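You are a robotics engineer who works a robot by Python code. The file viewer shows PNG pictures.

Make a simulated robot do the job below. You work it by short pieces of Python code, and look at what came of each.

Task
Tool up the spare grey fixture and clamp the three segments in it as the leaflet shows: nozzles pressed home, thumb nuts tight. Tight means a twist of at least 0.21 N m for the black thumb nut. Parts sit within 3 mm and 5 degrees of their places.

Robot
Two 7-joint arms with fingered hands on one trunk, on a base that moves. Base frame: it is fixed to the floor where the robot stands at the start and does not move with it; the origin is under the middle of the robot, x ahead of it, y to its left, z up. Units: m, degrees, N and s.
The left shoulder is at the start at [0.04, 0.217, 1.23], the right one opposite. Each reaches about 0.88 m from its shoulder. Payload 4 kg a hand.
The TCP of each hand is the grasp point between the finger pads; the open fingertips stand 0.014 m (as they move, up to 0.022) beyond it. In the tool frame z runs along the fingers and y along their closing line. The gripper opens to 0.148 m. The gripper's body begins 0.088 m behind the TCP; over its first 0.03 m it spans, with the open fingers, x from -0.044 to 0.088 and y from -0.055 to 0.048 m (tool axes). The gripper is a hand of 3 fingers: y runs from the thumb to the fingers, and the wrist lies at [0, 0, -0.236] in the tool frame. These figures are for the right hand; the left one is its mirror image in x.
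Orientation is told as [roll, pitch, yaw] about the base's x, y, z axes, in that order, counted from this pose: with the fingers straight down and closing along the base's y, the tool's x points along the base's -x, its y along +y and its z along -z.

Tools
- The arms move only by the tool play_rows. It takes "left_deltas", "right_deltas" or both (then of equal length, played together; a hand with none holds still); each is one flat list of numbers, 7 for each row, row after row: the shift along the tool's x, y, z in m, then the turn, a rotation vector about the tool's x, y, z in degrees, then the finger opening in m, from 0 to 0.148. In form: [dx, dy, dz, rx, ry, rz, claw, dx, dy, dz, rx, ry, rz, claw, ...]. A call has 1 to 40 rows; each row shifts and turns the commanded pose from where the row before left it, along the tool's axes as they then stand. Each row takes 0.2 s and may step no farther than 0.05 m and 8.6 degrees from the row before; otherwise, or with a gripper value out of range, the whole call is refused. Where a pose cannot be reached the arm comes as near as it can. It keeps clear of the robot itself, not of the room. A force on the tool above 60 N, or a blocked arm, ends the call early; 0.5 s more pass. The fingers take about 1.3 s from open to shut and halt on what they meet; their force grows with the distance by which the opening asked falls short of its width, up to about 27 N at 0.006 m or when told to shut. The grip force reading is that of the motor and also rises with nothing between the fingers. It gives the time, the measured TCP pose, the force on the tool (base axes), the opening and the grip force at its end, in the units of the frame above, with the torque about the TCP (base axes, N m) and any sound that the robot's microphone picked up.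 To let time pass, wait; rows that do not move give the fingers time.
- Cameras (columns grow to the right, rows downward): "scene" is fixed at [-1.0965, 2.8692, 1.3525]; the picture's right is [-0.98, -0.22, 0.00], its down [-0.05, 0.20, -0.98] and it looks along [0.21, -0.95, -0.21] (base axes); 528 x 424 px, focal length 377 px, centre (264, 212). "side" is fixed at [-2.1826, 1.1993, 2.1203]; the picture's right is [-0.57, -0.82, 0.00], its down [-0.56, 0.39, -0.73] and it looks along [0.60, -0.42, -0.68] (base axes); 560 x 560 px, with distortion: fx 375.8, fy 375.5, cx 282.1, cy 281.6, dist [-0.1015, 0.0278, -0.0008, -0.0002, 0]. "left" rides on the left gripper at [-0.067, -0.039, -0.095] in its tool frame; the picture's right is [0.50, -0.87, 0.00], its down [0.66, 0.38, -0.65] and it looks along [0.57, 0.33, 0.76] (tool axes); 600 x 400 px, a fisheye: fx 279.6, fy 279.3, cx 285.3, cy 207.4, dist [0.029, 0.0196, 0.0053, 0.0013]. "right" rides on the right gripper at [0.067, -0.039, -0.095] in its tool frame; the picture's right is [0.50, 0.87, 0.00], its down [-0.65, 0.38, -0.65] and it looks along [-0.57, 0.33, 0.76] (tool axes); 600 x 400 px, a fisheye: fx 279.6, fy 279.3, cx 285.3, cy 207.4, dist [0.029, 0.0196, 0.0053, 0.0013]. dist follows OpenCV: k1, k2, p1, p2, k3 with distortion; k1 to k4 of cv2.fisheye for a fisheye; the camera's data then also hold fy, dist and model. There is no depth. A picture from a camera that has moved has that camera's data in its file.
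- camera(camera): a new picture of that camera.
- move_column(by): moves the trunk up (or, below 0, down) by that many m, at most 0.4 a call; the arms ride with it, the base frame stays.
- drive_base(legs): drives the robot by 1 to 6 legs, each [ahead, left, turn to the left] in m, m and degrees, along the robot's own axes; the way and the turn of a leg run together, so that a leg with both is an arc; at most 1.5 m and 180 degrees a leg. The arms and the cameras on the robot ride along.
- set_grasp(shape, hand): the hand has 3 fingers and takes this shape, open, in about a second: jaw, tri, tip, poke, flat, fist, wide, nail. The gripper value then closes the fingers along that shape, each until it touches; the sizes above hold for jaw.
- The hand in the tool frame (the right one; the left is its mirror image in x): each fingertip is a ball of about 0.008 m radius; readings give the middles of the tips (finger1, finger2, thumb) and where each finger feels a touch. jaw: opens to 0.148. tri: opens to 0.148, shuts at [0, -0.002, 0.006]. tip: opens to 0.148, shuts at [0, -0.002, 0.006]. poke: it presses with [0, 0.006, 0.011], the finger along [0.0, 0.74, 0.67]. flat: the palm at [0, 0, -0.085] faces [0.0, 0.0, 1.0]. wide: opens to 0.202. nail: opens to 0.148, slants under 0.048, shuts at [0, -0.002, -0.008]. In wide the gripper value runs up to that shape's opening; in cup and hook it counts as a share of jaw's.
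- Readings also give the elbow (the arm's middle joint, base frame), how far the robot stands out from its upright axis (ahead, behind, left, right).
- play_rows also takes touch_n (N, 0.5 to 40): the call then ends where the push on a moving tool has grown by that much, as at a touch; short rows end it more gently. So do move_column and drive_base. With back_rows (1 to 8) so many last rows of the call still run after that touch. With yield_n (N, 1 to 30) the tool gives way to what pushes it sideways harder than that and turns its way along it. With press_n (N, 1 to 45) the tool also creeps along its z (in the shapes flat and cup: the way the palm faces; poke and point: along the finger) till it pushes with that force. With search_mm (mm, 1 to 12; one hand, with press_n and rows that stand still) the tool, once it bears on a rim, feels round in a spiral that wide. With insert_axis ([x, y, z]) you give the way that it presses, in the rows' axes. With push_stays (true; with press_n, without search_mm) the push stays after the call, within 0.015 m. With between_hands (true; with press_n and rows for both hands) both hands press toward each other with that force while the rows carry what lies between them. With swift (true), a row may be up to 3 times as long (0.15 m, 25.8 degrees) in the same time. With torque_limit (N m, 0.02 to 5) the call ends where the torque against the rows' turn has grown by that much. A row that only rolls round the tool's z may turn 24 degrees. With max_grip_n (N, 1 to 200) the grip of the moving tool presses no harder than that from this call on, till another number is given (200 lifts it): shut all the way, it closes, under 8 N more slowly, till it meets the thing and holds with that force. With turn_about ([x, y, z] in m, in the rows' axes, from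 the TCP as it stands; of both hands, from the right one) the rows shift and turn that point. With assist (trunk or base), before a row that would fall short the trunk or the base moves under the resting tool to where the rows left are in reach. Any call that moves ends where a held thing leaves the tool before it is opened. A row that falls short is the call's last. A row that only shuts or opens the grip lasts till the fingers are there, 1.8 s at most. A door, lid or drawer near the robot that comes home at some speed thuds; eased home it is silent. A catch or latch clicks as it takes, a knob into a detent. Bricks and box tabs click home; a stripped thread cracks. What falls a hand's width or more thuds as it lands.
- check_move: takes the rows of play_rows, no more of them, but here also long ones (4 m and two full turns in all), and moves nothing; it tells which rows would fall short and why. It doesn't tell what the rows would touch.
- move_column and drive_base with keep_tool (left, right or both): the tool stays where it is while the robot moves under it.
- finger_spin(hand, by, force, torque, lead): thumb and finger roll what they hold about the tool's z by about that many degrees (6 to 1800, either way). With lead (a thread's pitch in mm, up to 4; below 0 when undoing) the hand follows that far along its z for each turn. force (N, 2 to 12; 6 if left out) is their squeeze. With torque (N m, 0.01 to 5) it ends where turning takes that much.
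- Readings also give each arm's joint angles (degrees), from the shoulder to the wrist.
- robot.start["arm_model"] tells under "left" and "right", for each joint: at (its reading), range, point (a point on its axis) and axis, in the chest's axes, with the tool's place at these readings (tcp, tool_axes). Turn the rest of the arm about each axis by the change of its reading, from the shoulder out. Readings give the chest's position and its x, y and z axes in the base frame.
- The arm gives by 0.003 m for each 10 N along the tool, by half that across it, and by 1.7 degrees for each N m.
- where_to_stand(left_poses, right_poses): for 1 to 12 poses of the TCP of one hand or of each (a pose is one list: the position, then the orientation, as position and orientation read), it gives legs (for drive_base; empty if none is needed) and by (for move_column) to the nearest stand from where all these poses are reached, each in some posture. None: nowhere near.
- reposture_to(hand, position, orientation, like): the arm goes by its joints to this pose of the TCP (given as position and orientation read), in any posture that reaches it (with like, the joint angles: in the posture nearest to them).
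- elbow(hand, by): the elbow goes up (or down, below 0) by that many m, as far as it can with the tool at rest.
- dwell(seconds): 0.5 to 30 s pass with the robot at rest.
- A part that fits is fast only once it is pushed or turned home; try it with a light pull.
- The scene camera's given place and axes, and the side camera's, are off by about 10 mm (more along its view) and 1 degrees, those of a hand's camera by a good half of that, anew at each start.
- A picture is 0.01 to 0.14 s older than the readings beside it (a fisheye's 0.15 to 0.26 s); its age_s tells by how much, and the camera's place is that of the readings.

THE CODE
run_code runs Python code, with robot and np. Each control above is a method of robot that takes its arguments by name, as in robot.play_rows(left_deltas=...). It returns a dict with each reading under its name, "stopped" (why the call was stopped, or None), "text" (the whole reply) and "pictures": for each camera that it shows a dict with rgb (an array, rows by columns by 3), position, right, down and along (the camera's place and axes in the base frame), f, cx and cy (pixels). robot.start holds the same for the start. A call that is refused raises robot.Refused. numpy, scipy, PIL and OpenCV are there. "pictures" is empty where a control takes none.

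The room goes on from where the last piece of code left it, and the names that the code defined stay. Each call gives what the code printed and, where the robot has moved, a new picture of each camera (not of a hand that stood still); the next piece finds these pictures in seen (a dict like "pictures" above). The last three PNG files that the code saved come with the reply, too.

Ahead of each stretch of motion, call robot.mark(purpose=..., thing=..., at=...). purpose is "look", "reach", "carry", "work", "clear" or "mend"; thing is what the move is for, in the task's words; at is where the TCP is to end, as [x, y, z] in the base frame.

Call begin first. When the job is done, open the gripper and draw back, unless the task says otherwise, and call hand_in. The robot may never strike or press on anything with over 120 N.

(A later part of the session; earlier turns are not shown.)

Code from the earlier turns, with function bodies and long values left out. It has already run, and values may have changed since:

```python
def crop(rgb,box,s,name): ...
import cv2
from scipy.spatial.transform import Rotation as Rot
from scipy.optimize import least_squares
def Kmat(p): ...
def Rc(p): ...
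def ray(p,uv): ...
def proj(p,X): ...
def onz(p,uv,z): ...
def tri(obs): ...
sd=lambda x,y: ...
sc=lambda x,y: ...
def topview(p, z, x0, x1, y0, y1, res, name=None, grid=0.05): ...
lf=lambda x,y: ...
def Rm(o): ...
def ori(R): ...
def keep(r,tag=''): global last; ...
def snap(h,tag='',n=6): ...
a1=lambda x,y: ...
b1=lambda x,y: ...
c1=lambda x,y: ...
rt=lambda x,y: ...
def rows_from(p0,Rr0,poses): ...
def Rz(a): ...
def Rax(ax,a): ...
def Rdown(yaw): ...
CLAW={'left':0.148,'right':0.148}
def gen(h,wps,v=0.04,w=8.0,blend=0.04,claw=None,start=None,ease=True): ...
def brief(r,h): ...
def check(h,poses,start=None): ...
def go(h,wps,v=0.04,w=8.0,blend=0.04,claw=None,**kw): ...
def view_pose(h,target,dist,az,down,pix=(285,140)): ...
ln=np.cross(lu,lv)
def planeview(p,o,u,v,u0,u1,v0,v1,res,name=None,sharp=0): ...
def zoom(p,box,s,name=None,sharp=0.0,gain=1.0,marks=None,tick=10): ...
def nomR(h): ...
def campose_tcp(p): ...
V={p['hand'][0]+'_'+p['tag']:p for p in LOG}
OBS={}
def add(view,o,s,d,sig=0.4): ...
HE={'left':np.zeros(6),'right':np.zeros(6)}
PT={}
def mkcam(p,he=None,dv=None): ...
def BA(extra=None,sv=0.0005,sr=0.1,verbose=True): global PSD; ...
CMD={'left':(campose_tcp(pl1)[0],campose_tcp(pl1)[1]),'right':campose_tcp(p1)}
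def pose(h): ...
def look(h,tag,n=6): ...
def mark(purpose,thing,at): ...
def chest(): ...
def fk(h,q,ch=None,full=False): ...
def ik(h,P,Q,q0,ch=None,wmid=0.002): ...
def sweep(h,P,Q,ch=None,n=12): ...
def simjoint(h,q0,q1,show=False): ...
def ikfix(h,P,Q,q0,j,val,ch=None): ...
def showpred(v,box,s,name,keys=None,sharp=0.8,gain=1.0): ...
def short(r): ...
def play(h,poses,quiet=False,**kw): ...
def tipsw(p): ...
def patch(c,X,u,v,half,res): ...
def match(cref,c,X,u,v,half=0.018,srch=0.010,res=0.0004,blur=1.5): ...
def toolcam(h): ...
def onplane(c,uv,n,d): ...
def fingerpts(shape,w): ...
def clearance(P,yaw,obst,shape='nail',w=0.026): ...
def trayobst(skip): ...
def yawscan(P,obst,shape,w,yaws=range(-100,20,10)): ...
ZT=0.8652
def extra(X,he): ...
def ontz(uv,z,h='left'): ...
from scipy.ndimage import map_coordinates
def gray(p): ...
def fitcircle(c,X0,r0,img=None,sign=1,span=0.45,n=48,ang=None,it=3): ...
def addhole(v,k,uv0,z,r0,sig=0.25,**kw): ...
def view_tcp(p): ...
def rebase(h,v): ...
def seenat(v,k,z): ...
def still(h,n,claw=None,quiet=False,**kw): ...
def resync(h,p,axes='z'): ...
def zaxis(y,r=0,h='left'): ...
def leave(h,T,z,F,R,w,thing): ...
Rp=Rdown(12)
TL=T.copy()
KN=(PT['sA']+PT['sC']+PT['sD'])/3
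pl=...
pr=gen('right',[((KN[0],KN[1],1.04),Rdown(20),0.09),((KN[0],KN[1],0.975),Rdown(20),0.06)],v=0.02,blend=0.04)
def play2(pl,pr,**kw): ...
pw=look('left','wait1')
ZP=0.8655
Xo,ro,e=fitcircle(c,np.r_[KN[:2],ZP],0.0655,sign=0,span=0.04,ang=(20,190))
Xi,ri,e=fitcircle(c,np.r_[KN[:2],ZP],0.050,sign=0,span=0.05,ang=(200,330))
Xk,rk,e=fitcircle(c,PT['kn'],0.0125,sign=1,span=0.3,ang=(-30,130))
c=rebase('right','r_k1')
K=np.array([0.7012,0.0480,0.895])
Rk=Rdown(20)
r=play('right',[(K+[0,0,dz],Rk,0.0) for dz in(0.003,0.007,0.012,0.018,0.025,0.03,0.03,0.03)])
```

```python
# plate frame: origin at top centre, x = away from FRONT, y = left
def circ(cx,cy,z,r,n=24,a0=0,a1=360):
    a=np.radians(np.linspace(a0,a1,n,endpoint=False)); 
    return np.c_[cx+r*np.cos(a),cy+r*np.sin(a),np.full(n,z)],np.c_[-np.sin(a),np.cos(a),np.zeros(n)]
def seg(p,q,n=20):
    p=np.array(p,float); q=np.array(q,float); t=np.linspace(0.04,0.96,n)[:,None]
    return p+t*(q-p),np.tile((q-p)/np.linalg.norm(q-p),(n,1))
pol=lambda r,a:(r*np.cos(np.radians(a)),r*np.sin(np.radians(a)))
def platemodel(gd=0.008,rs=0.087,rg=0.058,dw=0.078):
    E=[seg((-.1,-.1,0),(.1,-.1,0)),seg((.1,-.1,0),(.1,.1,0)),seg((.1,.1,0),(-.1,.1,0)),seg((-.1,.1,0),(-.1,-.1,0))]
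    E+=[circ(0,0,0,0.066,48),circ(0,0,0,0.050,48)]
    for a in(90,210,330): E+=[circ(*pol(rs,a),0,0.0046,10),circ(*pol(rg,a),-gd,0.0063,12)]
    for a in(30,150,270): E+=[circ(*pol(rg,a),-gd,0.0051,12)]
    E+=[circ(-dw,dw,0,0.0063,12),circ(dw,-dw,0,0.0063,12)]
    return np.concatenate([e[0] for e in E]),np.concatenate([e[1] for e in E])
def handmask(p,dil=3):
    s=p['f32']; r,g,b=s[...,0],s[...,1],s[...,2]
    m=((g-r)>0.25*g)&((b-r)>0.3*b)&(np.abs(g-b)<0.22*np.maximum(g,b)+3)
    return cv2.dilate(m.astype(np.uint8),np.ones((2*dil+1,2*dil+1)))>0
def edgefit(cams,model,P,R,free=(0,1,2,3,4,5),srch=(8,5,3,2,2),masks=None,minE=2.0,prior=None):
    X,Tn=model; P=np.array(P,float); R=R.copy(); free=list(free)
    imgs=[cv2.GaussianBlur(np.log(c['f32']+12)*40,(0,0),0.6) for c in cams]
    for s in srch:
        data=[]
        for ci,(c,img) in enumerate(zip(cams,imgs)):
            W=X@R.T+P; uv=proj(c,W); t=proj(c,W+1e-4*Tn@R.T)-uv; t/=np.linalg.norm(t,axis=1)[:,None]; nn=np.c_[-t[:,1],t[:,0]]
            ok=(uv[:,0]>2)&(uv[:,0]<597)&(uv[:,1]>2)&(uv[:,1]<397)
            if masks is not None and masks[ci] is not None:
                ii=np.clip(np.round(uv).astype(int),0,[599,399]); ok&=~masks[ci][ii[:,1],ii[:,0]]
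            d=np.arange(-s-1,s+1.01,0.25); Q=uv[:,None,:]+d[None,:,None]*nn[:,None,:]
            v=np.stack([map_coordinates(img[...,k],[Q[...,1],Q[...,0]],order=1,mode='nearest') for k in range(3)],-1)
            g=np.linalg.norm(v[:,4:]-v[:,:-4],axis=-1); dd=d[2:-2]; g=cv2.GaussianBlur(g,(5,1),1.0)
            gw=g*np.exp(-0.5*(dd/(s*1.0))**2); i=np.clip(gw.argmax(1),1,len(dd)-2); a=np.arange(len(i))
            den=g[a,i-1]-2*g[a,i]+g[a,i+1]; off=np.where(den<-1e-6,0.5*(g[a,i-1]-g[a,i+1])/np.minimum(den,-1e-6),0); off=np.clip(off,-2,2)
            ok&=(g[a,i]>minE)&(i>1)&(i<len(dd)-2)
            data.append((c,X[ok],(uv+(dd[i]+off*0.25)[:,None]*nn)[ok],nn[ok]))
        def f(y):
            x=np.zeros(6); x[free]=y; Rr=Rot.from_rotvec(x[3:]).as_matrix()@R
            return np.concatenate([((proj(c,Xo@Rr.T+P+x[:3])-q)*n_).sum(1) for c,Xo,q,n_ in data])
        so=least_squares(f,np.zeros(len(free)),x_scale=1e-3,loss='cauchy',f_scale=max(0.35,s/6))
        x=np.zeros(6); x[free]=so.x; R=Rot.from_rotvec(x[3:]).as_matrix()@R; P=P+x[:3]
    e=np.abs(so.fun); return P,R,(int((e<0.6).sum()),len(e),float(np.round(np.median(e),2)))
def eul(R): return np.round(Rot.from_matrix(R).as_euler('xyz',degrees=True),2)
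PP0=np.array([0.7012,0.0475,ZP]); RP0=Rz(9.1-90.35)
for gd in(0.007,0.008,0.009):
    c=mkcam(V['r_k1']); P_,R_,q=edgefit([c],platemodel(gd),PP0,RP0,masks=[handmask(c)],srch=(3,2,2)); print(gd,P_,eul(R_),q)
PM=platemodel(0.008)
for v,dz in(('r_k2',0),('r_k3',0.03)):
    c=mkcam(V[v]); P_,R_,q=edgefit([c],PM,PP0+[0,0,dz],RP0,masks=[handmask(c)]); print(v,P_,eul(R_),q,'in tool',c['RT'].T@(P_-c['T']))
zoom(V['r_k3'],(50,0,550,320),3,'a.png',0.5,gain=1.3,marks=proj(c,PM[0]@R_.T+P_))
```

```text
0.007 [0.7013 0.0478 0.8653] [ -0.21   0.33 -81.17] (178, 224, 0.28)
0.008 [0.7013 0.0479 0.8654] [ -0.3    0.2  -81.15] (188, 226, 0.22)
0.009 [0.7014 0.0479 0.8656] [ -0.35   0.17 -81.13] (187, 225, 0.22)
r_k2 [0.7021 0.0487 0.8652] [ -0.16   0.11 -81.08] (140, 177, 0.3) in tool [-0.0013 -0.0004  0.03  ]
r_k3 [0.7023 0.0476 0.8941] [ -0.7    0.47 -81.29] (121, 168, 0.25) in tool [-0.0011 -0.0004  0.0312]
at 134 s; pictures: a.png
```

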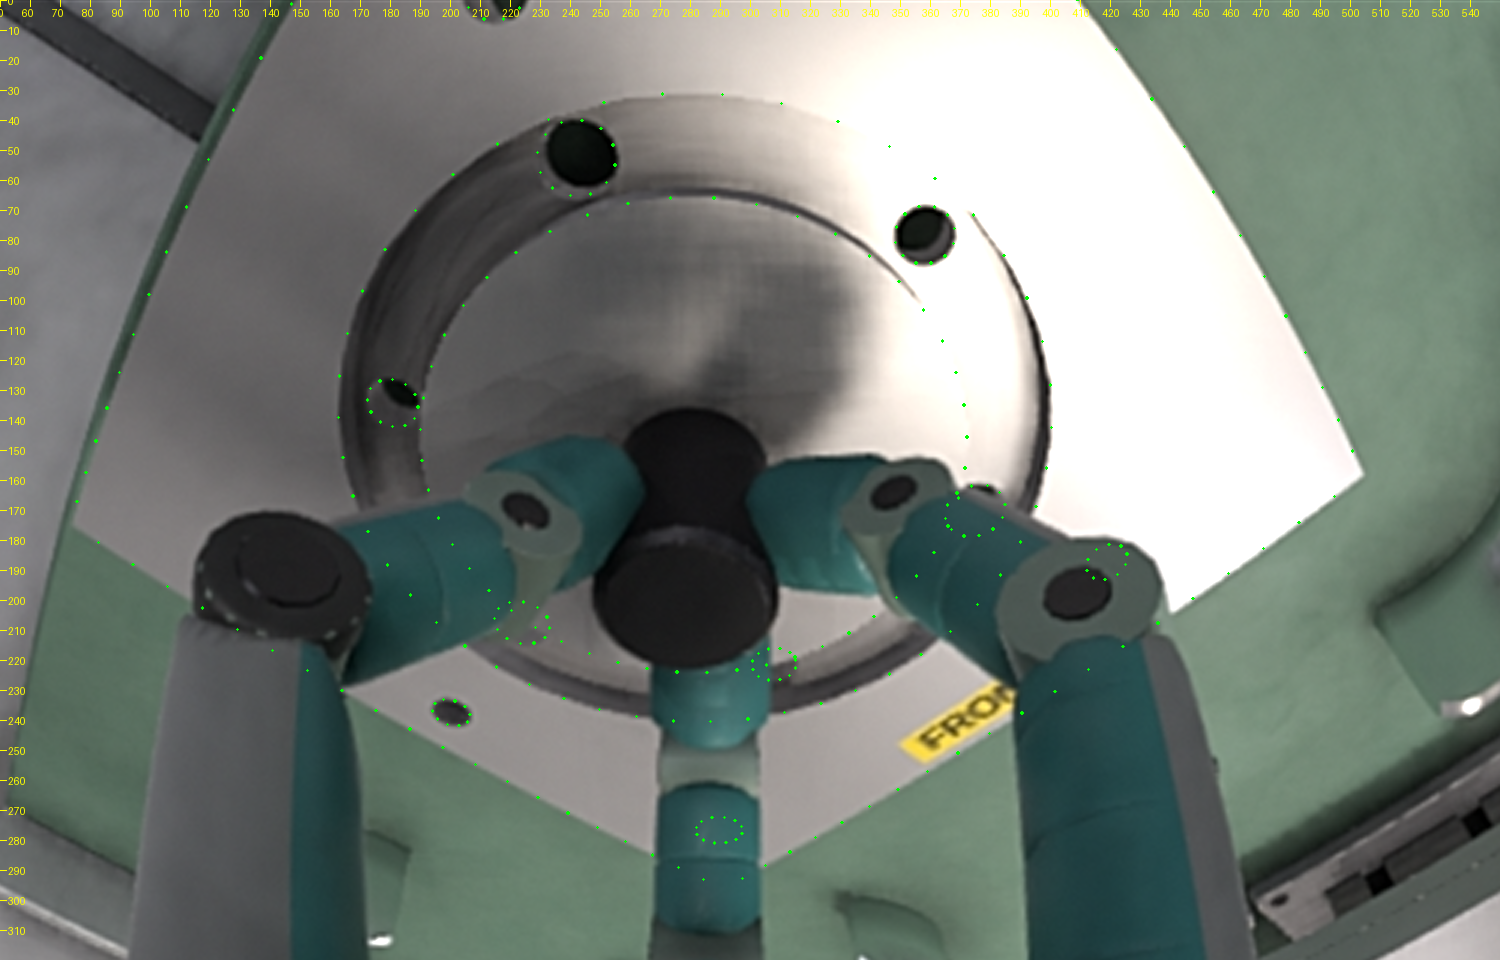

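```python
add('r_k2',(0,0),1,{}) 
CB=np.array([0.5570,0.4740,0.9193]); HB=9.1
c=mkcam(V['r_k3']); Pin=c['RT'].T@(P_-c['T']); Rin=c['RT'].T@R_
Rk2=Rdown(20+90.35)
Tg=np.r_[CB[:2],0.990+0.016]-Rk2@Pin; print(Tg)
ps=gen('right',[((0.70,0.055,1.0),Rdown(22)),((0.65,0.20,1.042),Rdown(55)),((Tg[0]+0.01,Tg[1]-0.04,1.042),Rdown(105)),(Tg,Rk2)],v=0.022,w=5,blend=[0.05,0.08,0.03])
print(len(ps)); check('right',ps)
k=int(np.argmin([abs(p[0][1]-0.25) for p in ps]))
r=play('right',ps[:k+1]); r=still('right',1,quiet=True)
pk=look('right','k4')
r=play('right',ps[k+1:]); r=still('right',2); print(r['right_fingertips'])
pk=look('right','k5'); pw=look('left','wait2')
showpred('r_k4',(0,0,600,400),2.5,'a.png',gain=1.1)
showpred('r_k5',(0,0,600,400),2.5,'b.png',gain=1.1)
showpred('l_wait2',(150,180,450,380),5,'c.png',gain=1.2)
```

```text
[0.557  0.4729 1.0372]
25
every row is in reach
right fingertips at the last pose, as now bent (base frame): [[0.552, 0.459, 1.034], [0.544, 0.482, 1.034], [0.574, 0.48, 1.033]]
t=138.1 right pos=[0.626, 0.2607, 1.0413] ori=[0.0, 0.1, 68.0] F=[-0.4, -0.5, -18.3] T=[0.0, 0.05, 0.0] w=0.0253 g=26.6 | stopped: None | J [103.9, 26.3, -101.0, 93.1, -109.8, 102.1, 63.3] 
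   right_touch: [[0.011, 0.0058, 0.004], [-0.0103, 0.006, 0.0048], [0.0003, -0.0167, 0.0058]] 
   right joints allow a turn about the tool's z of: [140.0, -230.0]
 look k4 cam-cmd mm [-0.2   0.09  0.14] deg [-0.02  0.12  0.18] | read-cmd [-1.65  0.67  0.64] [-0.09  0.04  0.27]
t=141.4 right pos=[0.5557, 0.473, 1.0381] ori=[-0.1, 0.1, 110.2] F=[0.0, -0.3, -17.8] T=[-0.03, 0.04, 0.02] w=0.0253 g=26.9 | stopped: None | J [103.3, -4.2, -99.6, 77.1, -105.7, 99.5, 36.5] 
   right_touch: [[0.0095, 0.0062, 0.004], [-0.0099, 0.0062, 0.0051], [-0.001, -0.0172, 0.0053]] 
   right joints allow a turn about the tool's z of: [140.0, -200.0]
t=142.4 right pos=[0.5556, 0.4734, 1.0382] ori=[-0.2, 0.1, 110.2] F=[0.6, -0.2, -18.0] T=[-0.05, 0.04, -0.01] w=0.0253 g=26.8 | stopped: None | J [103.3, -4.2, -99.5, 77.1, -105.7, 99.5, 36.6] 
   right_mean force: [-0.14, 0.21, -17.9] 
   right_touch: [[0.0094, 0.0065, 0.0034], [-0.0101, 0.0057, 0.0053], [-0.0002, -0.0165, 0.0046]] 
   right joints allow a turn about the tool's z of: [140.0, -200.0]
[[0.0116, 0.008, 0.004], [-0.0128, 0.0076, 0.0035], [-0.0003, -0.0199, 0.0044]]
 look k5 cam-cmd mm [-0.34  1.56 -0.89] deg [ 0.12 -0.18 -0.07] | read-cmd [-1.43  0.54  0.99] [-0.02 -0.22 -0.15]
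 look wait2 cam-cmd mm [ 1.41  1.18 -0.22] deg [-0.18  0.02  0.3 ] | read-cmd [ 1.4   0.6  -0.76] [-0.14  0.04  0.2 ]
at 142 s; pictures: scene, right, side, a.png, b.png, c.png
```

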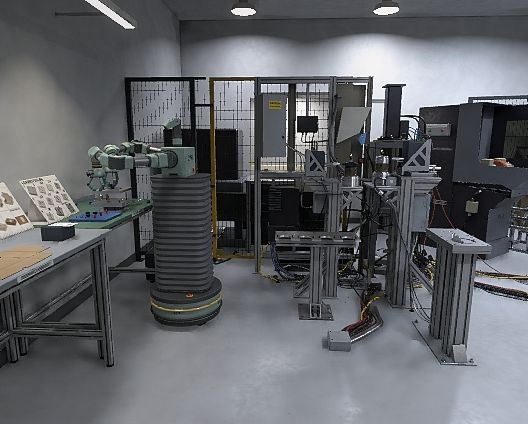

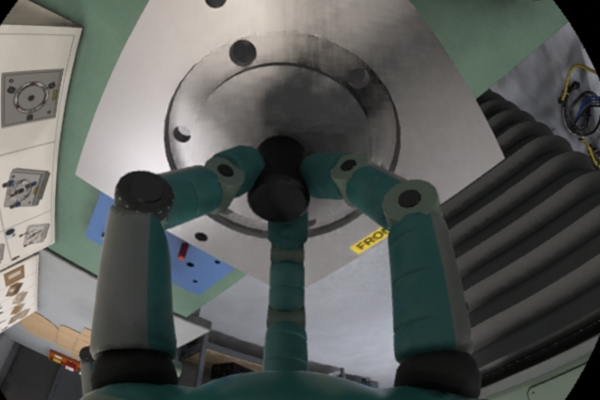

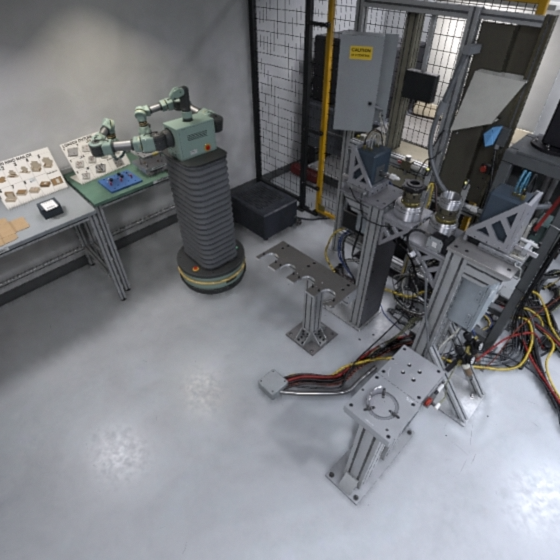

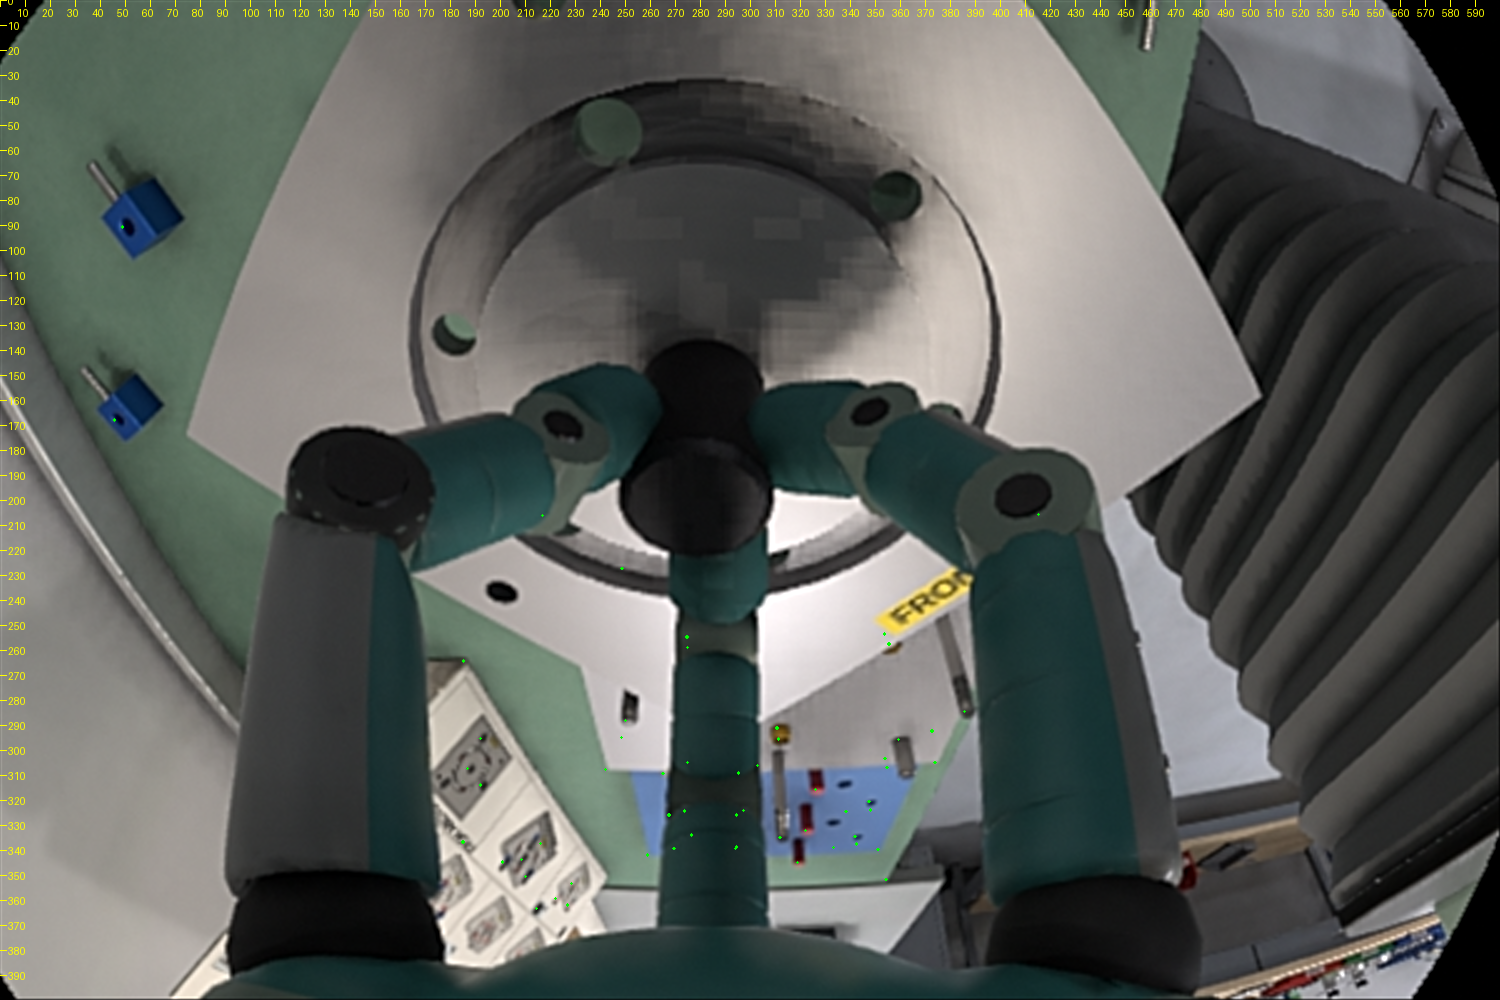

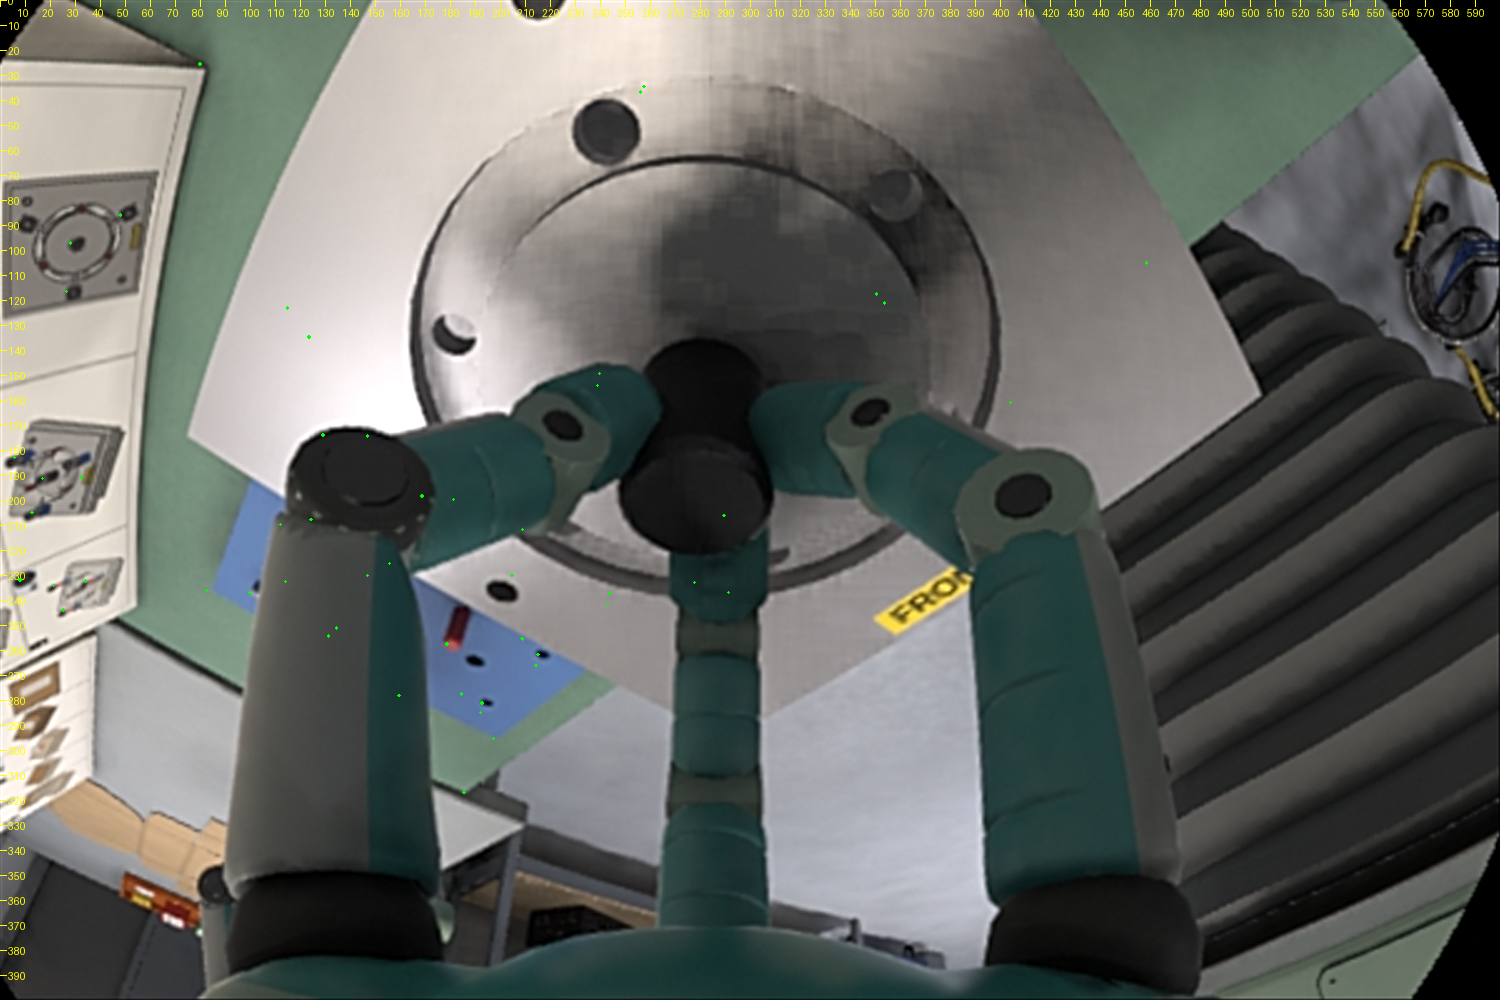

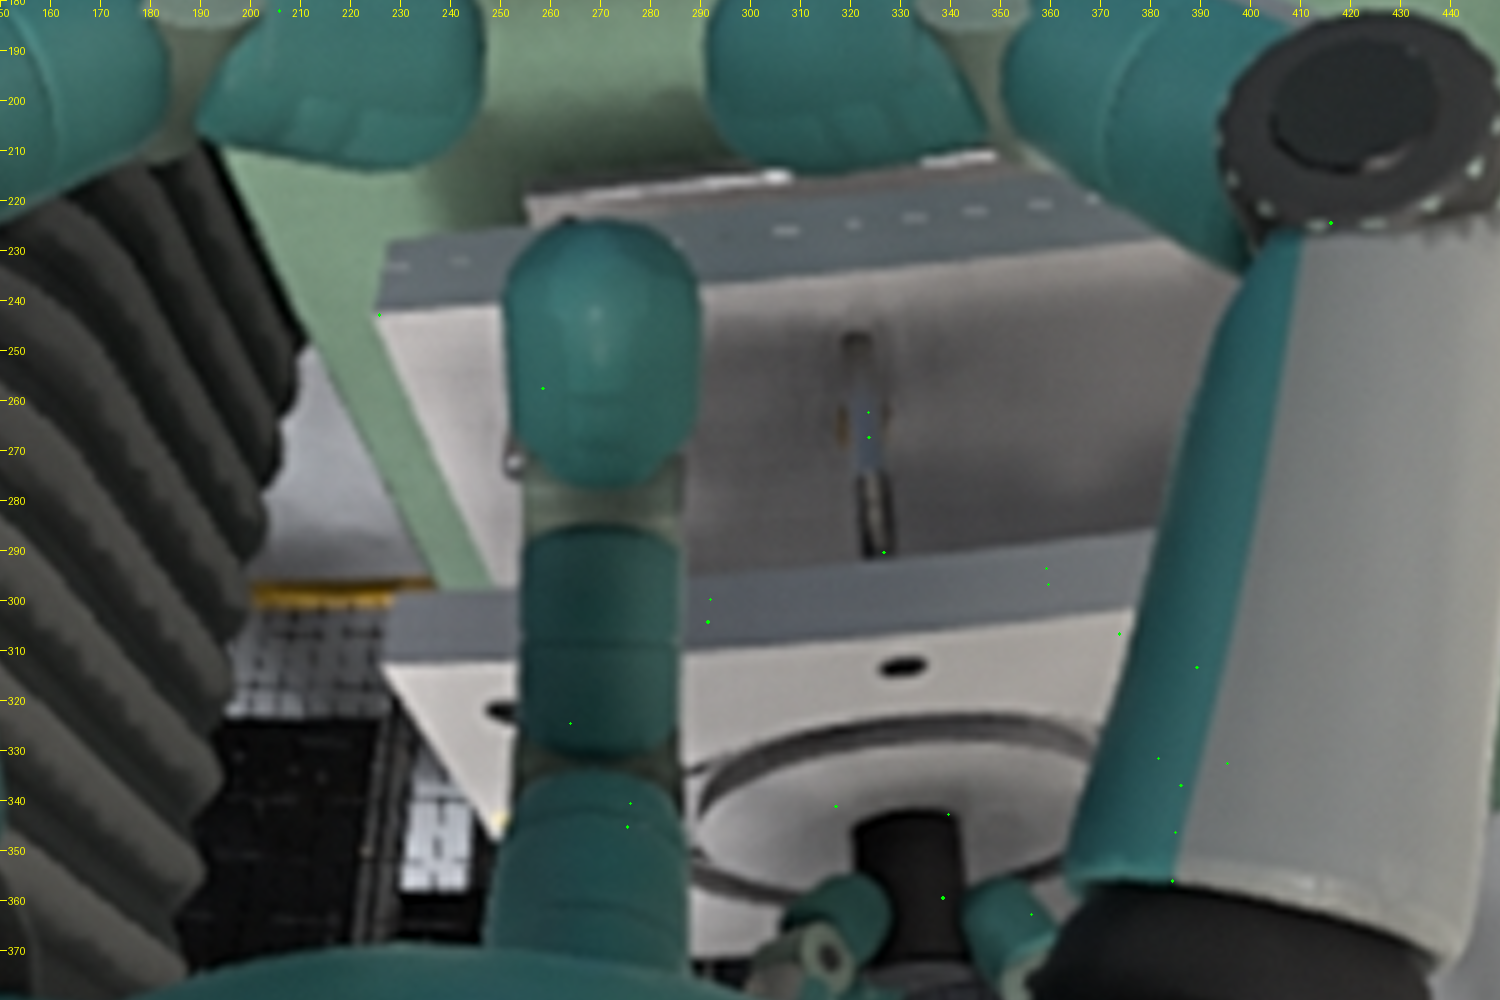

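```python
# refine the leaflet plane from its points
LP=np.array([PT['L%d'%i] for i in range(12)]); lc_=LP.mean(0); ln2=np.linalg.svd(LP-lc_)[2][2]; ln2*=np.sign(ln2@ln)
lu2=np.cross([0,0,1.],ln2); lu2/=np.linalg.norm(lu2); lv2=np.cross(ln2,lu2); print(lu2,lv2)
cref=mkcam(V['l_leaf1'])
for v in('r_k4','r_k5','l_wait1','l_h2a','l_d2b'):
    s=''
    for i in range(12):
        k='L%d'%i; uv,sc_=match(cref,mkcam(V[v]),PT[k],lu2,lv2,half=0.012,srch=0.012,blur=2.5)
        if sc_>0.88: OBS[(v,k)]=(uv,0.35); s+=' %s %.2f'%(k,sc_)
    print(v,s)
add('r_k4',(0,0),2.5,dict(nz2=(127,227),nz3=(118,420),LBR=(467,661),pFR=(581,666),pFL=(609,770),st1=(783,838),st3=(966,712),bt1=(781,738),rd1=(818,790),rd2=(807,830),rd3=(798,863),th2=(833,822),th1=(845,784),dt1=(907,774),dt2=(630,720)),0.6)
add('r_k5',(0,0),2.5,dict(LBR=(206,67),tFL=(211,592),tNL=(497,738),rd3=(451,645),th3=(486,703),th2=(542,654)),0.5)
for k in('th1','th2'):
    for v in('r_k4',): OBS.pop((v,k))
for (v,k) in list(OBS):
    if v=='l_wait1': OBS[('l_wait2',k)]=OBS[(v,k)] if k not in('st1','bt2','bt3') else None
for key in [k for k in OBS if OBS[k] is None]: OBS.pop(key)
print(np.abs(V['l_wait1']['f32'][:150,150:420]-V['l_wait2']['f32'][:150,150:420]).mean())
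zoom(V['l_wait1'],(300,80,400,160),8,'b.png'); zoom(V['l_wait2'],(300,80,400,160),8,'c.png')
OBS[('l_wait2','pNL')]=(np.array([150+374/5,180+315/5]),0.4)
OBS[('l_wait2','qC')]=(np.array([150+903/5,180+666/5]),0.25); OBS[('r_k5','qC')]=(np.array([502/2.5,591/2.5]),0.25)
for k in('nz2','nz3'): PT.pop(k,None)
OBS.pop(('r_start','nz2'),None)
BA(extra,sv=0.0006)
for k in('qC','st1','nz2','nz3','dt1'): print(k,PT[k],np.round(PSD[k]*1000,1))
```

```text
[ 0.2654 -0.9641  0.    ] [0.4729 0.1301 0.8715]
r_k4  L0 0.96 L1 0.91 L3 0.96 L4 0.96 L8 0.96 L9 0.98 L10 0.93 L11 0.94
r_k5  L0 0.99 L2 0.98 L5 0.96 L6 0.98 L7 0.98 L8 0.96 L9 1.00
l_wait1  L0 0.99 L3 0.99 L8 0.98 L9 1.00 L10 0.96
l_h2a 
l_d2b 
4.2632813
left mm [-3.5957 -9.4452 -5.6054] +- [0.2486 0.238  0.4552] deg [-0.4886  0.2374 -0.7477] +- [0.0417 0.0496 0.0576]
right mm [ 1.4869  0.2257 -5.2548] +- [0.6086 0.6131 0.6962] deg [ 0.0161 -0.3015 -0.4599] +- [0.0669 0.0704 0.0707]
l_b1a 31 rms 0.25 worst tFL 0.7 [ 0.1 -0.2  0.6] [ 0.05 -0.02 -0.01]
l_b1b 29 rms 0.31 worst nu3 0.6 [-0.6  1.  -0.2] [0.01 0.06 0.07]
l_b1c 16 rms 0.37 worst nu2 0.7 [-0.5 -0.  -0.4] [-0.05 -0.01  0.04]
l_b1d 14 rms 0.35 worst rd1 0.7 [ 0.1 -0.2  0.2] [-0.03 -0.07  0.01]
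l_b1e 10 rms 0.32 worst nu2 0.6 [ 0.2 -0.  -0.2] [-0.07 -0.02 -0.04]
l_b1f 1 rms 0.11 worst th1 0.1 [ 1.1 -0.7 -0.4] [-0.01 -0.02  0.  ]
l_b2a 10 rms 0.47 worst tNR 1.2 [-0.7 -0.1 -0.1] [ 0.02  0.03 -0.01]
l_b3a 7 rms 0.20 worst rd3 0.4 [-0.4 -0.1  0.2] [-0.01  0.02 -0.04]
l_d1a 10 rms 0.31 worst pg4 0.7 [0.1 0.  0.3] [-0.01  0.02  0.  ]
l_d1b 17 rms 0.31 worst nu1 0.5 [0.2 0.2 0.2] [-0.01 -0.01  0.02]
l_d2a 7 rms 0.35 worst nu3 0.7 [0.2 0.4 0.1] [-0.02  0.    0.01]
l_d2b 14 rms 0.33 worst pFR 0.7 [-0.5 -0.7  0.4] [ 0.02 -0.01 -0.03]
l_h1a 17 rms 0.77 worst nu3 1.8 [ 0.1 -0.3 -0.6] [-0.02 -0.02  0.03]
l_h1b 2 rms 0.07 worst hB1 0.1 [-0.  -0.  -0.5] [ 0.01 -0.01  0.01]
l_h1c 2 rms 0.04 worst hS3 0.0 [ 0.2  0.1 -0.6] [ 0.01 -0.02  0.01]
l_h1d 2 rms 0.06 worst hB1 0.1 [-0.1  0.1  0.5] [0.   0.02 0.  ]
l_h1e 2 rms 0.11 worst hB1 0.1 [ 0.2  0.3 -0. ] [-0.03 -0.02 -0.04]
l_h2a 10 rms 7.29 worst rd3 23.0 [-0.2 -0.4  0.4] [ 0.1   0.07 -0.01]
l_h3a 13 rms 0.31 worst st3 0.5 [-0.2 -0.  -0. ] [ 0.08  0.07 -0.04]
l_leaf1 12 rms 0.07 worst L3 0.1 [-0.6 -0.2  0. ] [-0.03  0.04  0.01]
l_start 4 rms 0.52 worst br3 0.9 [0.3 0.1 0.3] [ 0.05 -0.07 -0.01]
l_tray1 28 rms 0.20 worst pg6 0.4 [ 0.2 -0.  -0.8] [ 0.02  0.05 -0.02]
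l_wait1 23 rms 0.28 worst bt3 0.9 [-0.2  0.1  0.2] [-0.05 -0.03  0.07]
l_wait2 21 rms 0.21 worst tFR 0.6 [ 0.3 -0.2  0.2] [ 0.02 -0.09 -0.  ]
r_k1 13 rms 0.45 worst pNR 0.9 [-0.2 -0.  -0. ] [ 0.06  0.03 -0.04]
r_k4 20 rms 13.55 worst pFR 60.6 [ 0.9 -0.7 -0.1] [ 0.01 -0.03  0.03]
r_k5 14 rms 7.37 worst rd3 27.6 [0.1 0.4 0.5] [ 0.04 -0.01 -0.08]
r_park 19 rms 0.39 worst pNR 1.2 [ 0.2 -0.1  0.4] [ 0.01 -0.05 -0.06]
r_stand1 50 rms 0.28 worst tFR 0.6 [-0.2  1.8 -0.9] [-0.14  0.06  0.1 ]
r_start 18 rms 0.60 worst tNL 1.4 [0.1 0.2 0.2] [0.11 0.01 0.07]
qC [0.5447 0.5609 1.0055] [0.4 0.5 0.5]
st1 [0.5428 0.5597 0.978 ] [0.3 0.3 0.5]
nz2 [0.9103 0.2796 0.8625] [9.2 3.5 8.6]
nz3 [0.9483 0.3882 0.8747] [2.8 1.6 2.2]
dt1 [0.4675 0.5385 0.9429] [1.7 1.6 1.2]
at 142 s; pictures: b.png, c.png
```

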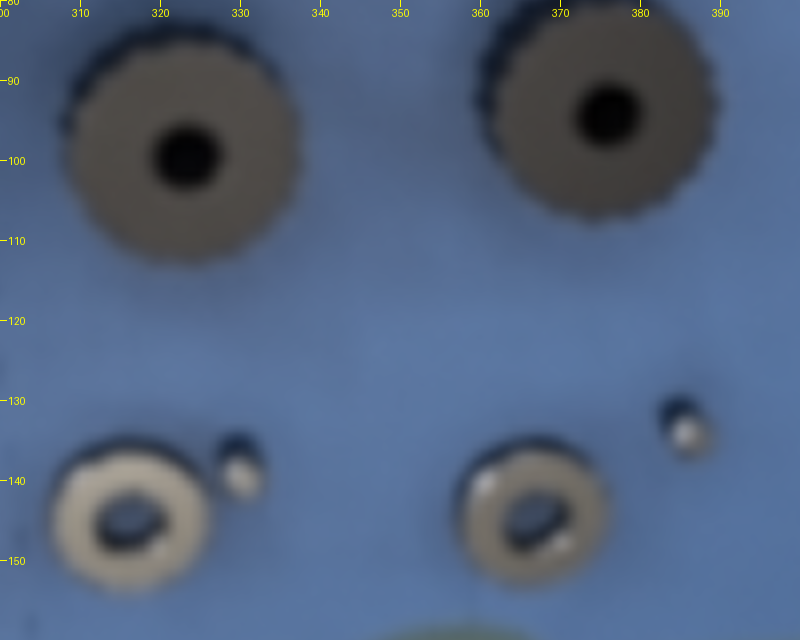

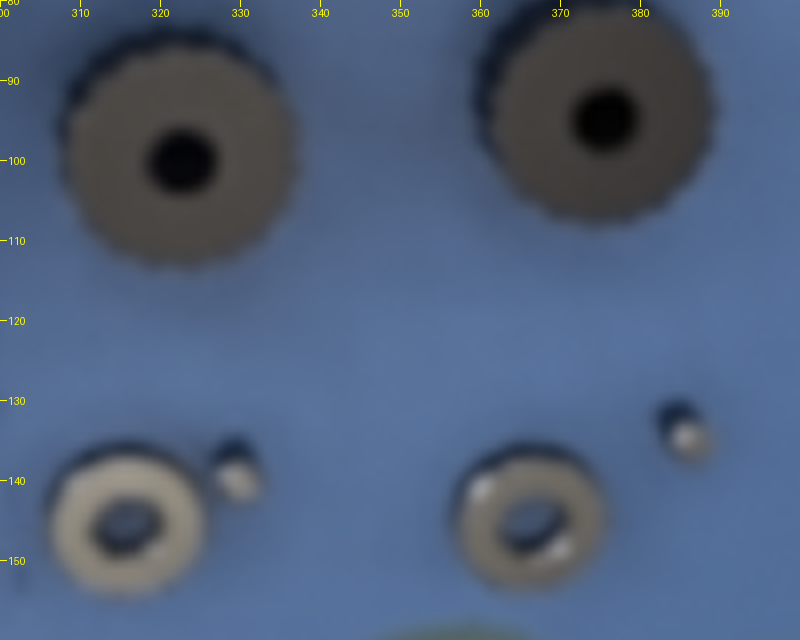

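```python
OBS[('l_h2a','rd2')]=OBS.pop(('l_h2a','rd3')); OBS[('r_k5','rd2')]=OBS.pop(('r_k5','rd3')); OBS.pop(('r_k4','pFR'))
for (v,k) in list(OBS):
    if v=='l_wait2' and k not in('pNL','qC'): OBS[(v,k)]=(OBS[(v,k)][0]+[-0.5,0.6],OBS[(v,k)][1])
def outliers(th=2.0):
    for (v,k),(uv,s) in list(OBS.items()):
        if k in PT and sum(1 for (a,b) in OBS if b==k)>1:
            e=np.linalg.norm(proj(mkcam(V[v]),PT[k])-uv)
            if e>th: print('drop',v,k,'%.1f'%e); OBS.pop((v,k))
BA(extra,sv=0.0006,verbose=False); outliers(); BA(extra,sv=0.0006,verbose=False)
print(HE['right'],PT['qC'],PT['st1'])
cr=mkcam(V['r_k5']); cl=mkcam(V['l_wait2']); print(cr['T'],CMD['right'][0])
P0_=np.r_[CB[:2],1.006]
for cams in([cr],[cr,cl]):
    Pq,Rq,q=edgefit(cams,PM,P0_,Rz(HB),masks=[handmask(c) for c in cams],srch=(5,3,2,2)); print(Pq,eul(Rq),q)
    for a,k in((90,'st1'),(330,'st2'),(210,'st3')): print(k,np.round((Pq+Rq@np.r_[pol(0.087,a),-0.016]-PT[k])*1000,1))
zoom(V['l_wait2'],(200,230,400,380),7,'a.png',0.5,gain=1.2,marks=np.r_[proj(cl,PM[0]@Rq.T+Pq),proj(cl,seg((.1,.1,-.016),(-.1,.1,-.016))[0]@Rq.T+Pq)])
S3=np.array([PT[k] for k in('st1','st2','st3')]); print(S3.mean(0),np.linalg.norm((S3-S3.mean(0))[:,:2],axis=1),np.degrees(np.arctan2(*(S3-S3.mean(0))[:,1::-1].T)))
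```

```text
[ 0.0013  0.0002 -0.0051  0.0004 -0.0052 -0.0083] [0.545  0.561  1.0051] [0.5428 0.5596 0.978 ]
[0.557  0.4738 1.0374] [0.557  0.4729 1.0372]
[0.5585 0.4748 1.0061] [-0.53  0.13  8.98] (122, 175, 0.31)
st1 [ 2.1  1.  11.4]
st2 [ 2.1  0.5 12.2]
st3 [ 1.1  0.6 12.8]
[0.5585 0.4749 1.0062] [-0.65  0.14  8.98] (175, 284, 0.44)
st1 [ 2.1  1.  11.2]
st2 [ 2.1  0.5 12.3]
st3 [ 1.1  0.7 13. ]
[0.5567 0.474  0.978 ] [0.0868 0.0866 0.0865] [  99.2083  -20.9642 -140.7877]
at 142 s; pictures: a.png
```

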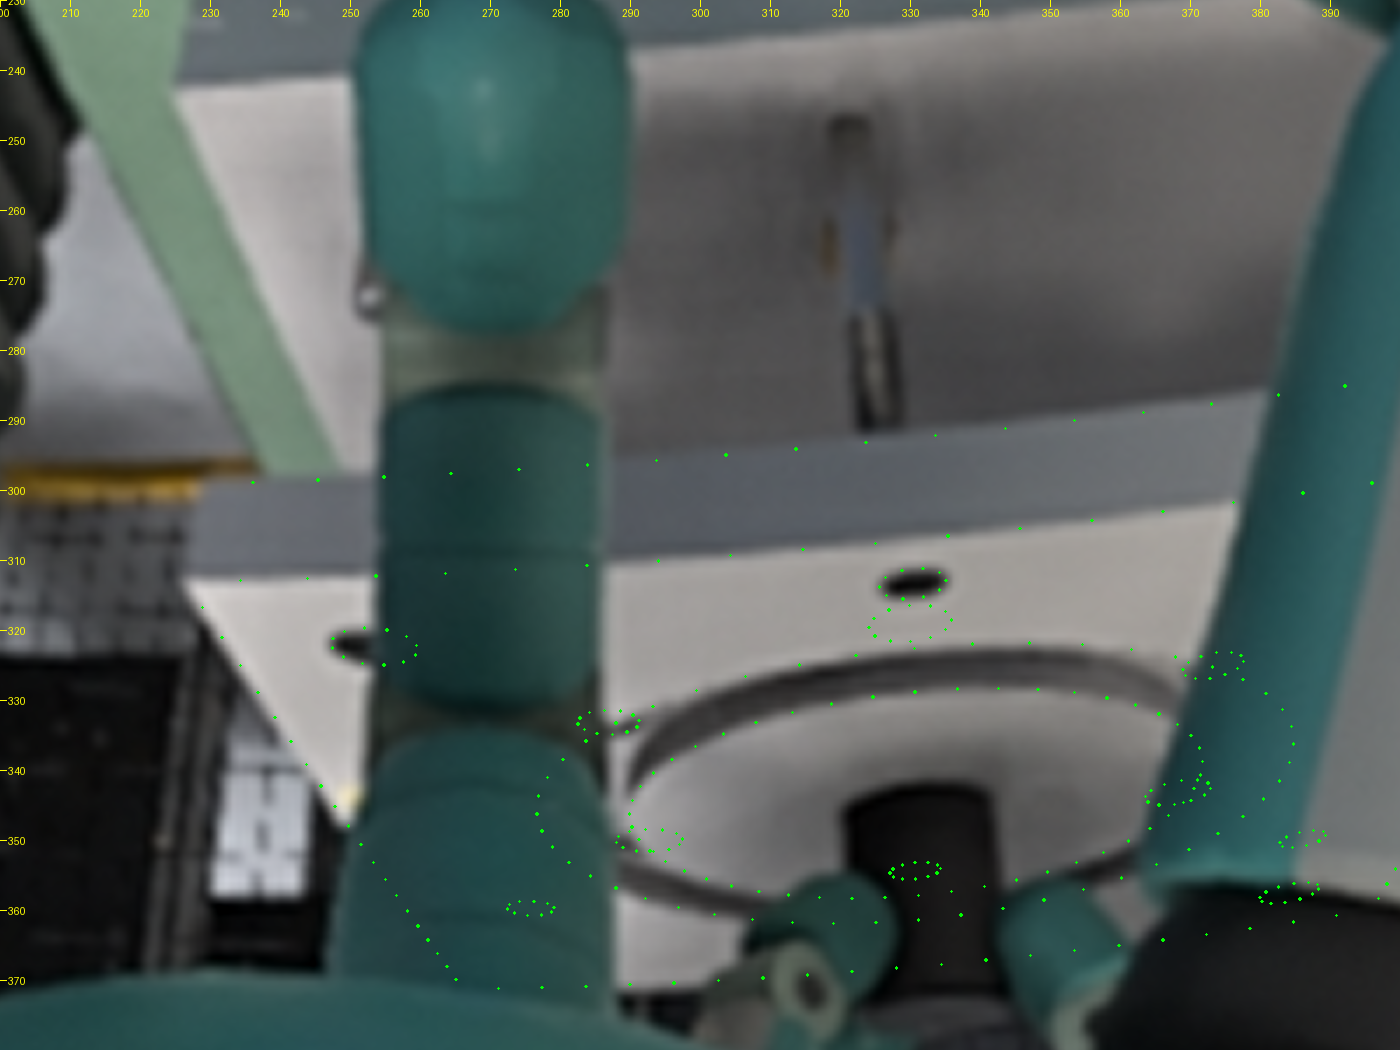

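```python
P,R=CMD['right']
dR=Rz(0.15)@Rax([np.cos(np.radians(HB)),np.sin(np.radians(HB)),0],0.35)
cen=P+(Pq-cr['T']); Pn=cen+dR@(P-cen)+[-0.0017,-0.0008,0]; Rn=dR@R
mark('work','spare grey fixture plate',(Pn[0],Pn[1],0.967))
go('right',[(Pn+[0,0,-0.007],Rn)],v=0.004,quiet=True)
r=go('right',[(Pn+[0,0,-0.040],Rn)],v=0.003,touch_n=6)
pk=look('right','k6'); pw=look('left','wait3')
zoom(pw,(200,200,400,380),7,'a.png',0.5,gain=1.2)
```

```text
t=146.5 right pos=[0.554, 0.4731, 0.9978] ori=[0.0, -0.4, 110.8] F=[0.9, 0.6, -17.4] T=[-0.02, 0.08, 0.03] w=0.0253 g=27.0 | stopped: None | J [99.3, -3.7, -101.0, 78.7, -107.8, 95.9, 38.9] 
   right_touch: [[0.0094, 0.0058, 0.0045], [-0.0099, 0.0058, 0.0048], [0.0003, -0.0175, 0.0054]] 
   right joints allow a turn about the tool's z of: [140.0, -210.0]
 look k6 cam-cmd mm [-0.73 -0.95  1.32] deg [0.05 0.12 0.22] | read-cmd [-1.36  1.23  0.6 ] [0.03 0.08 0.3 ]
 look wait3 cam-cmd mm [ 1.41  1.18 -0.12] deg [-0.18  0.02  0.3 ] | read-cmd [ 1.4   0.5  -0.66] [-0.14  0.04  0.2 ]
at 146 s; pictures: scene, right, side, a.png
```

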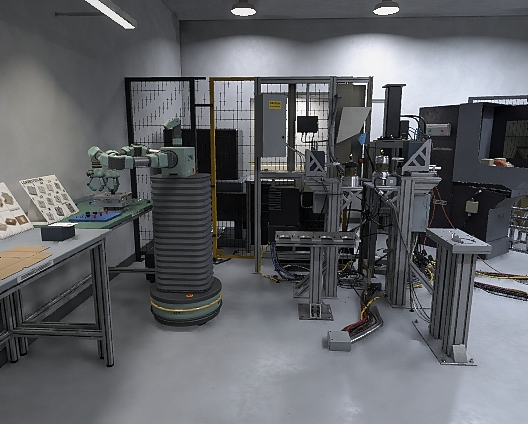

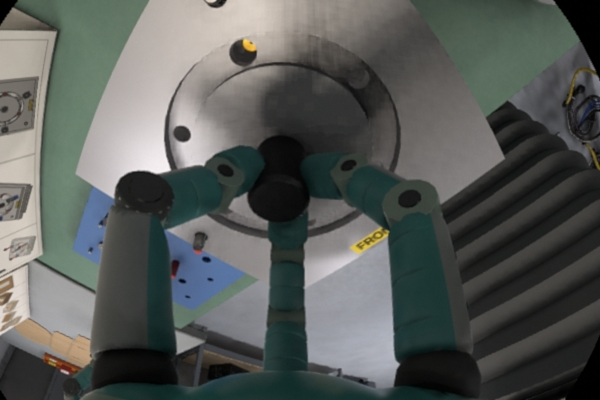

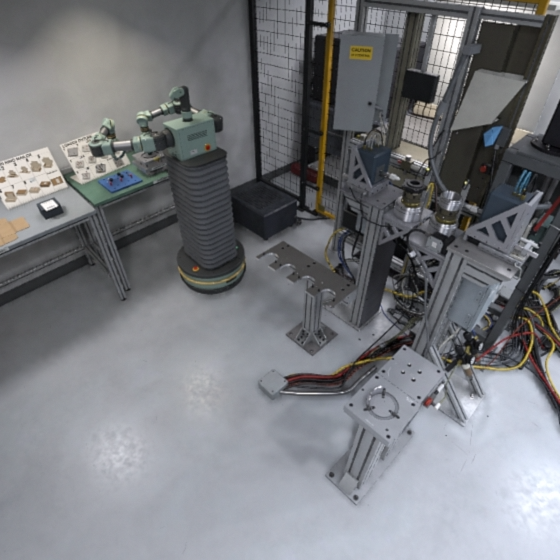

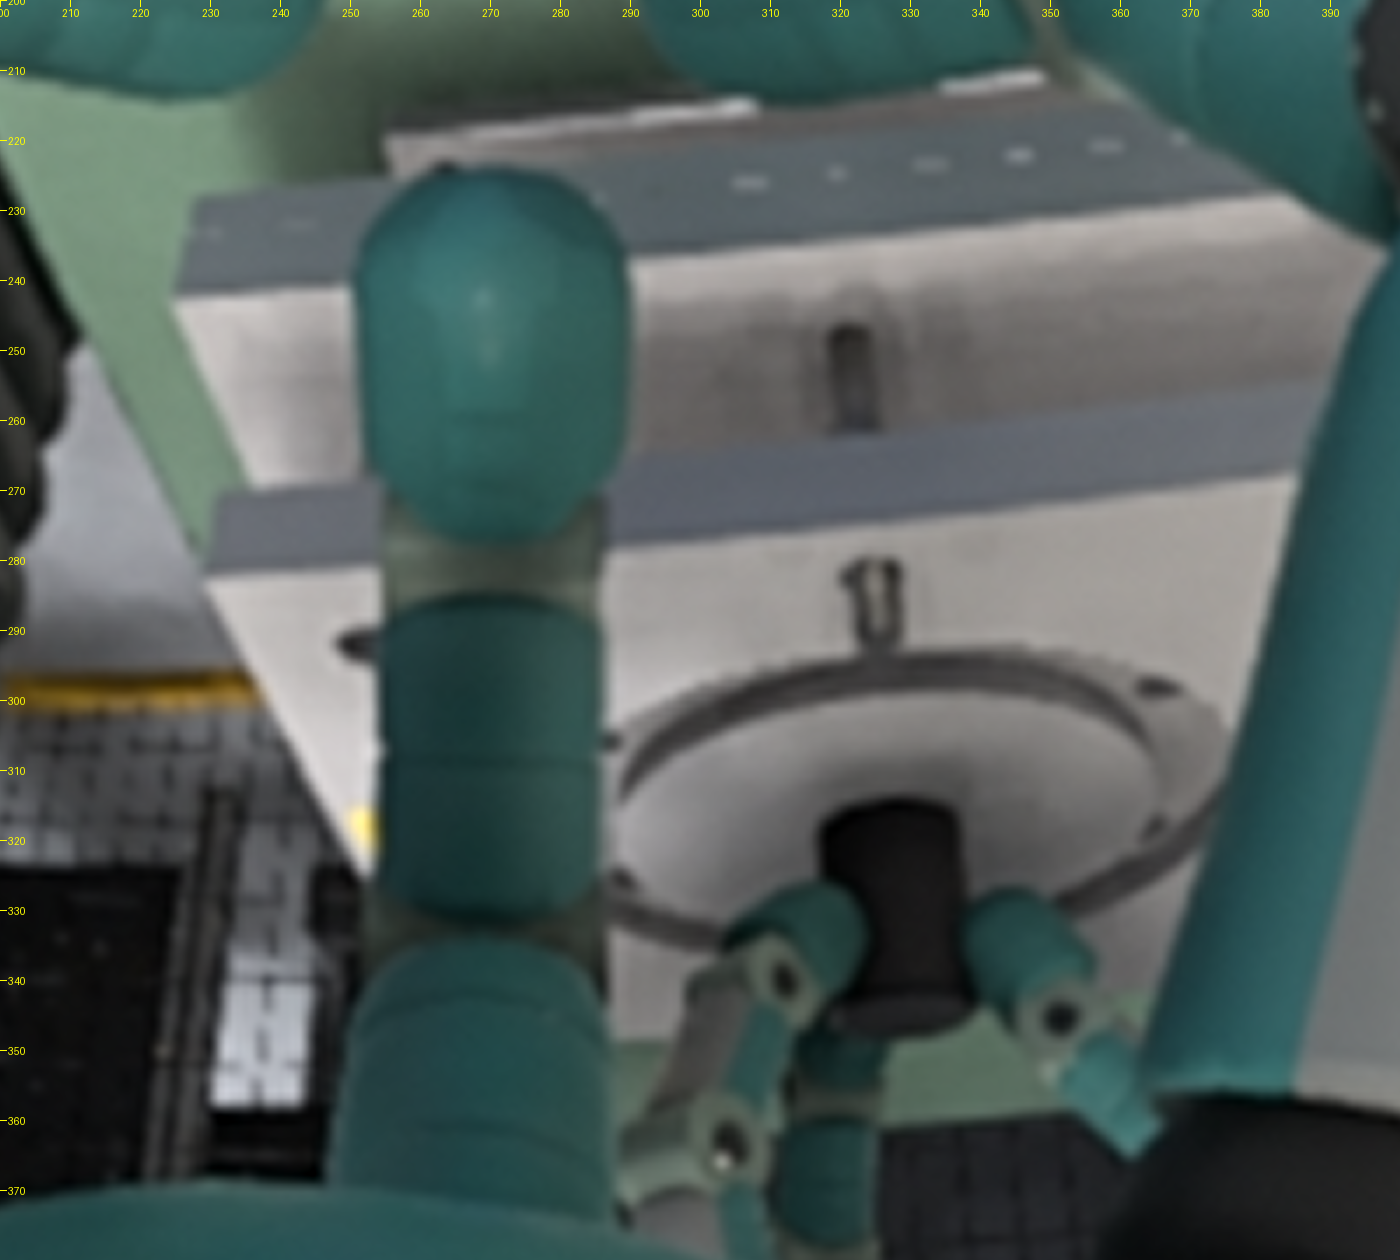

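```python
P=CMD['right'][0]+[0.0004,0.0001,0]
r=go('right',[(P+[0,0,-0.003],Rn),(np.array([P[0],P[1],0.960]),Rn)],v=0.003,touch_n=14,blend=0)
pk=look('right','k7'); pw=look('left','wait4')
zoom(pw,(200,200,400,380),7,'a.png',0.5,gain=1.2)
```

```text
t=150.0 right pos=[0.5535, 0.4729, 0.9678] ori=[0.4, -0.4, 110.7] F=[-0.8, 0.4, -12.7] T=[-0.04, 0.13, -0.02] w=0.0241 g=26.9 | stopped: stopped in row 14 (right hand): the force on the tool changed by as much as was asked; the commanded pose now lies on the row's line, as far along as the tool got | J [96.2, -4.2, -102.5, 77.9, -109.1, 93.6, 39.7] 
   right_touch: [[0.0108, 0.0048, 0.0114], [-0.0126, 0.0052, 0.0109], [0.0001, -0.0163, 0.0045]] 
   right joints allow a turn about the tool's z of: [160.0, -210.0] 
   stopped in row 14 (right hand): the force on the tool changed by as much as was asked; the commanded pose now lies on the row's line, as far along as the tool got
 look k7 cam-cmd mm [1.91 0.19 0.94] deg [ 0.13 -0.21 -0.09] | read-cmd [0. 0. 0.] [0. 0. 0.]
 look wait4 cam-cmd mm [ 1.54  1.16 -0.41] deg [-0.19  0.04  0.28] | read-cmd [ 1.6   0.6  -0.96] [-0.14  0.04  0.2 ]
at 150 s; pictures: scene, right, side, a.png
```

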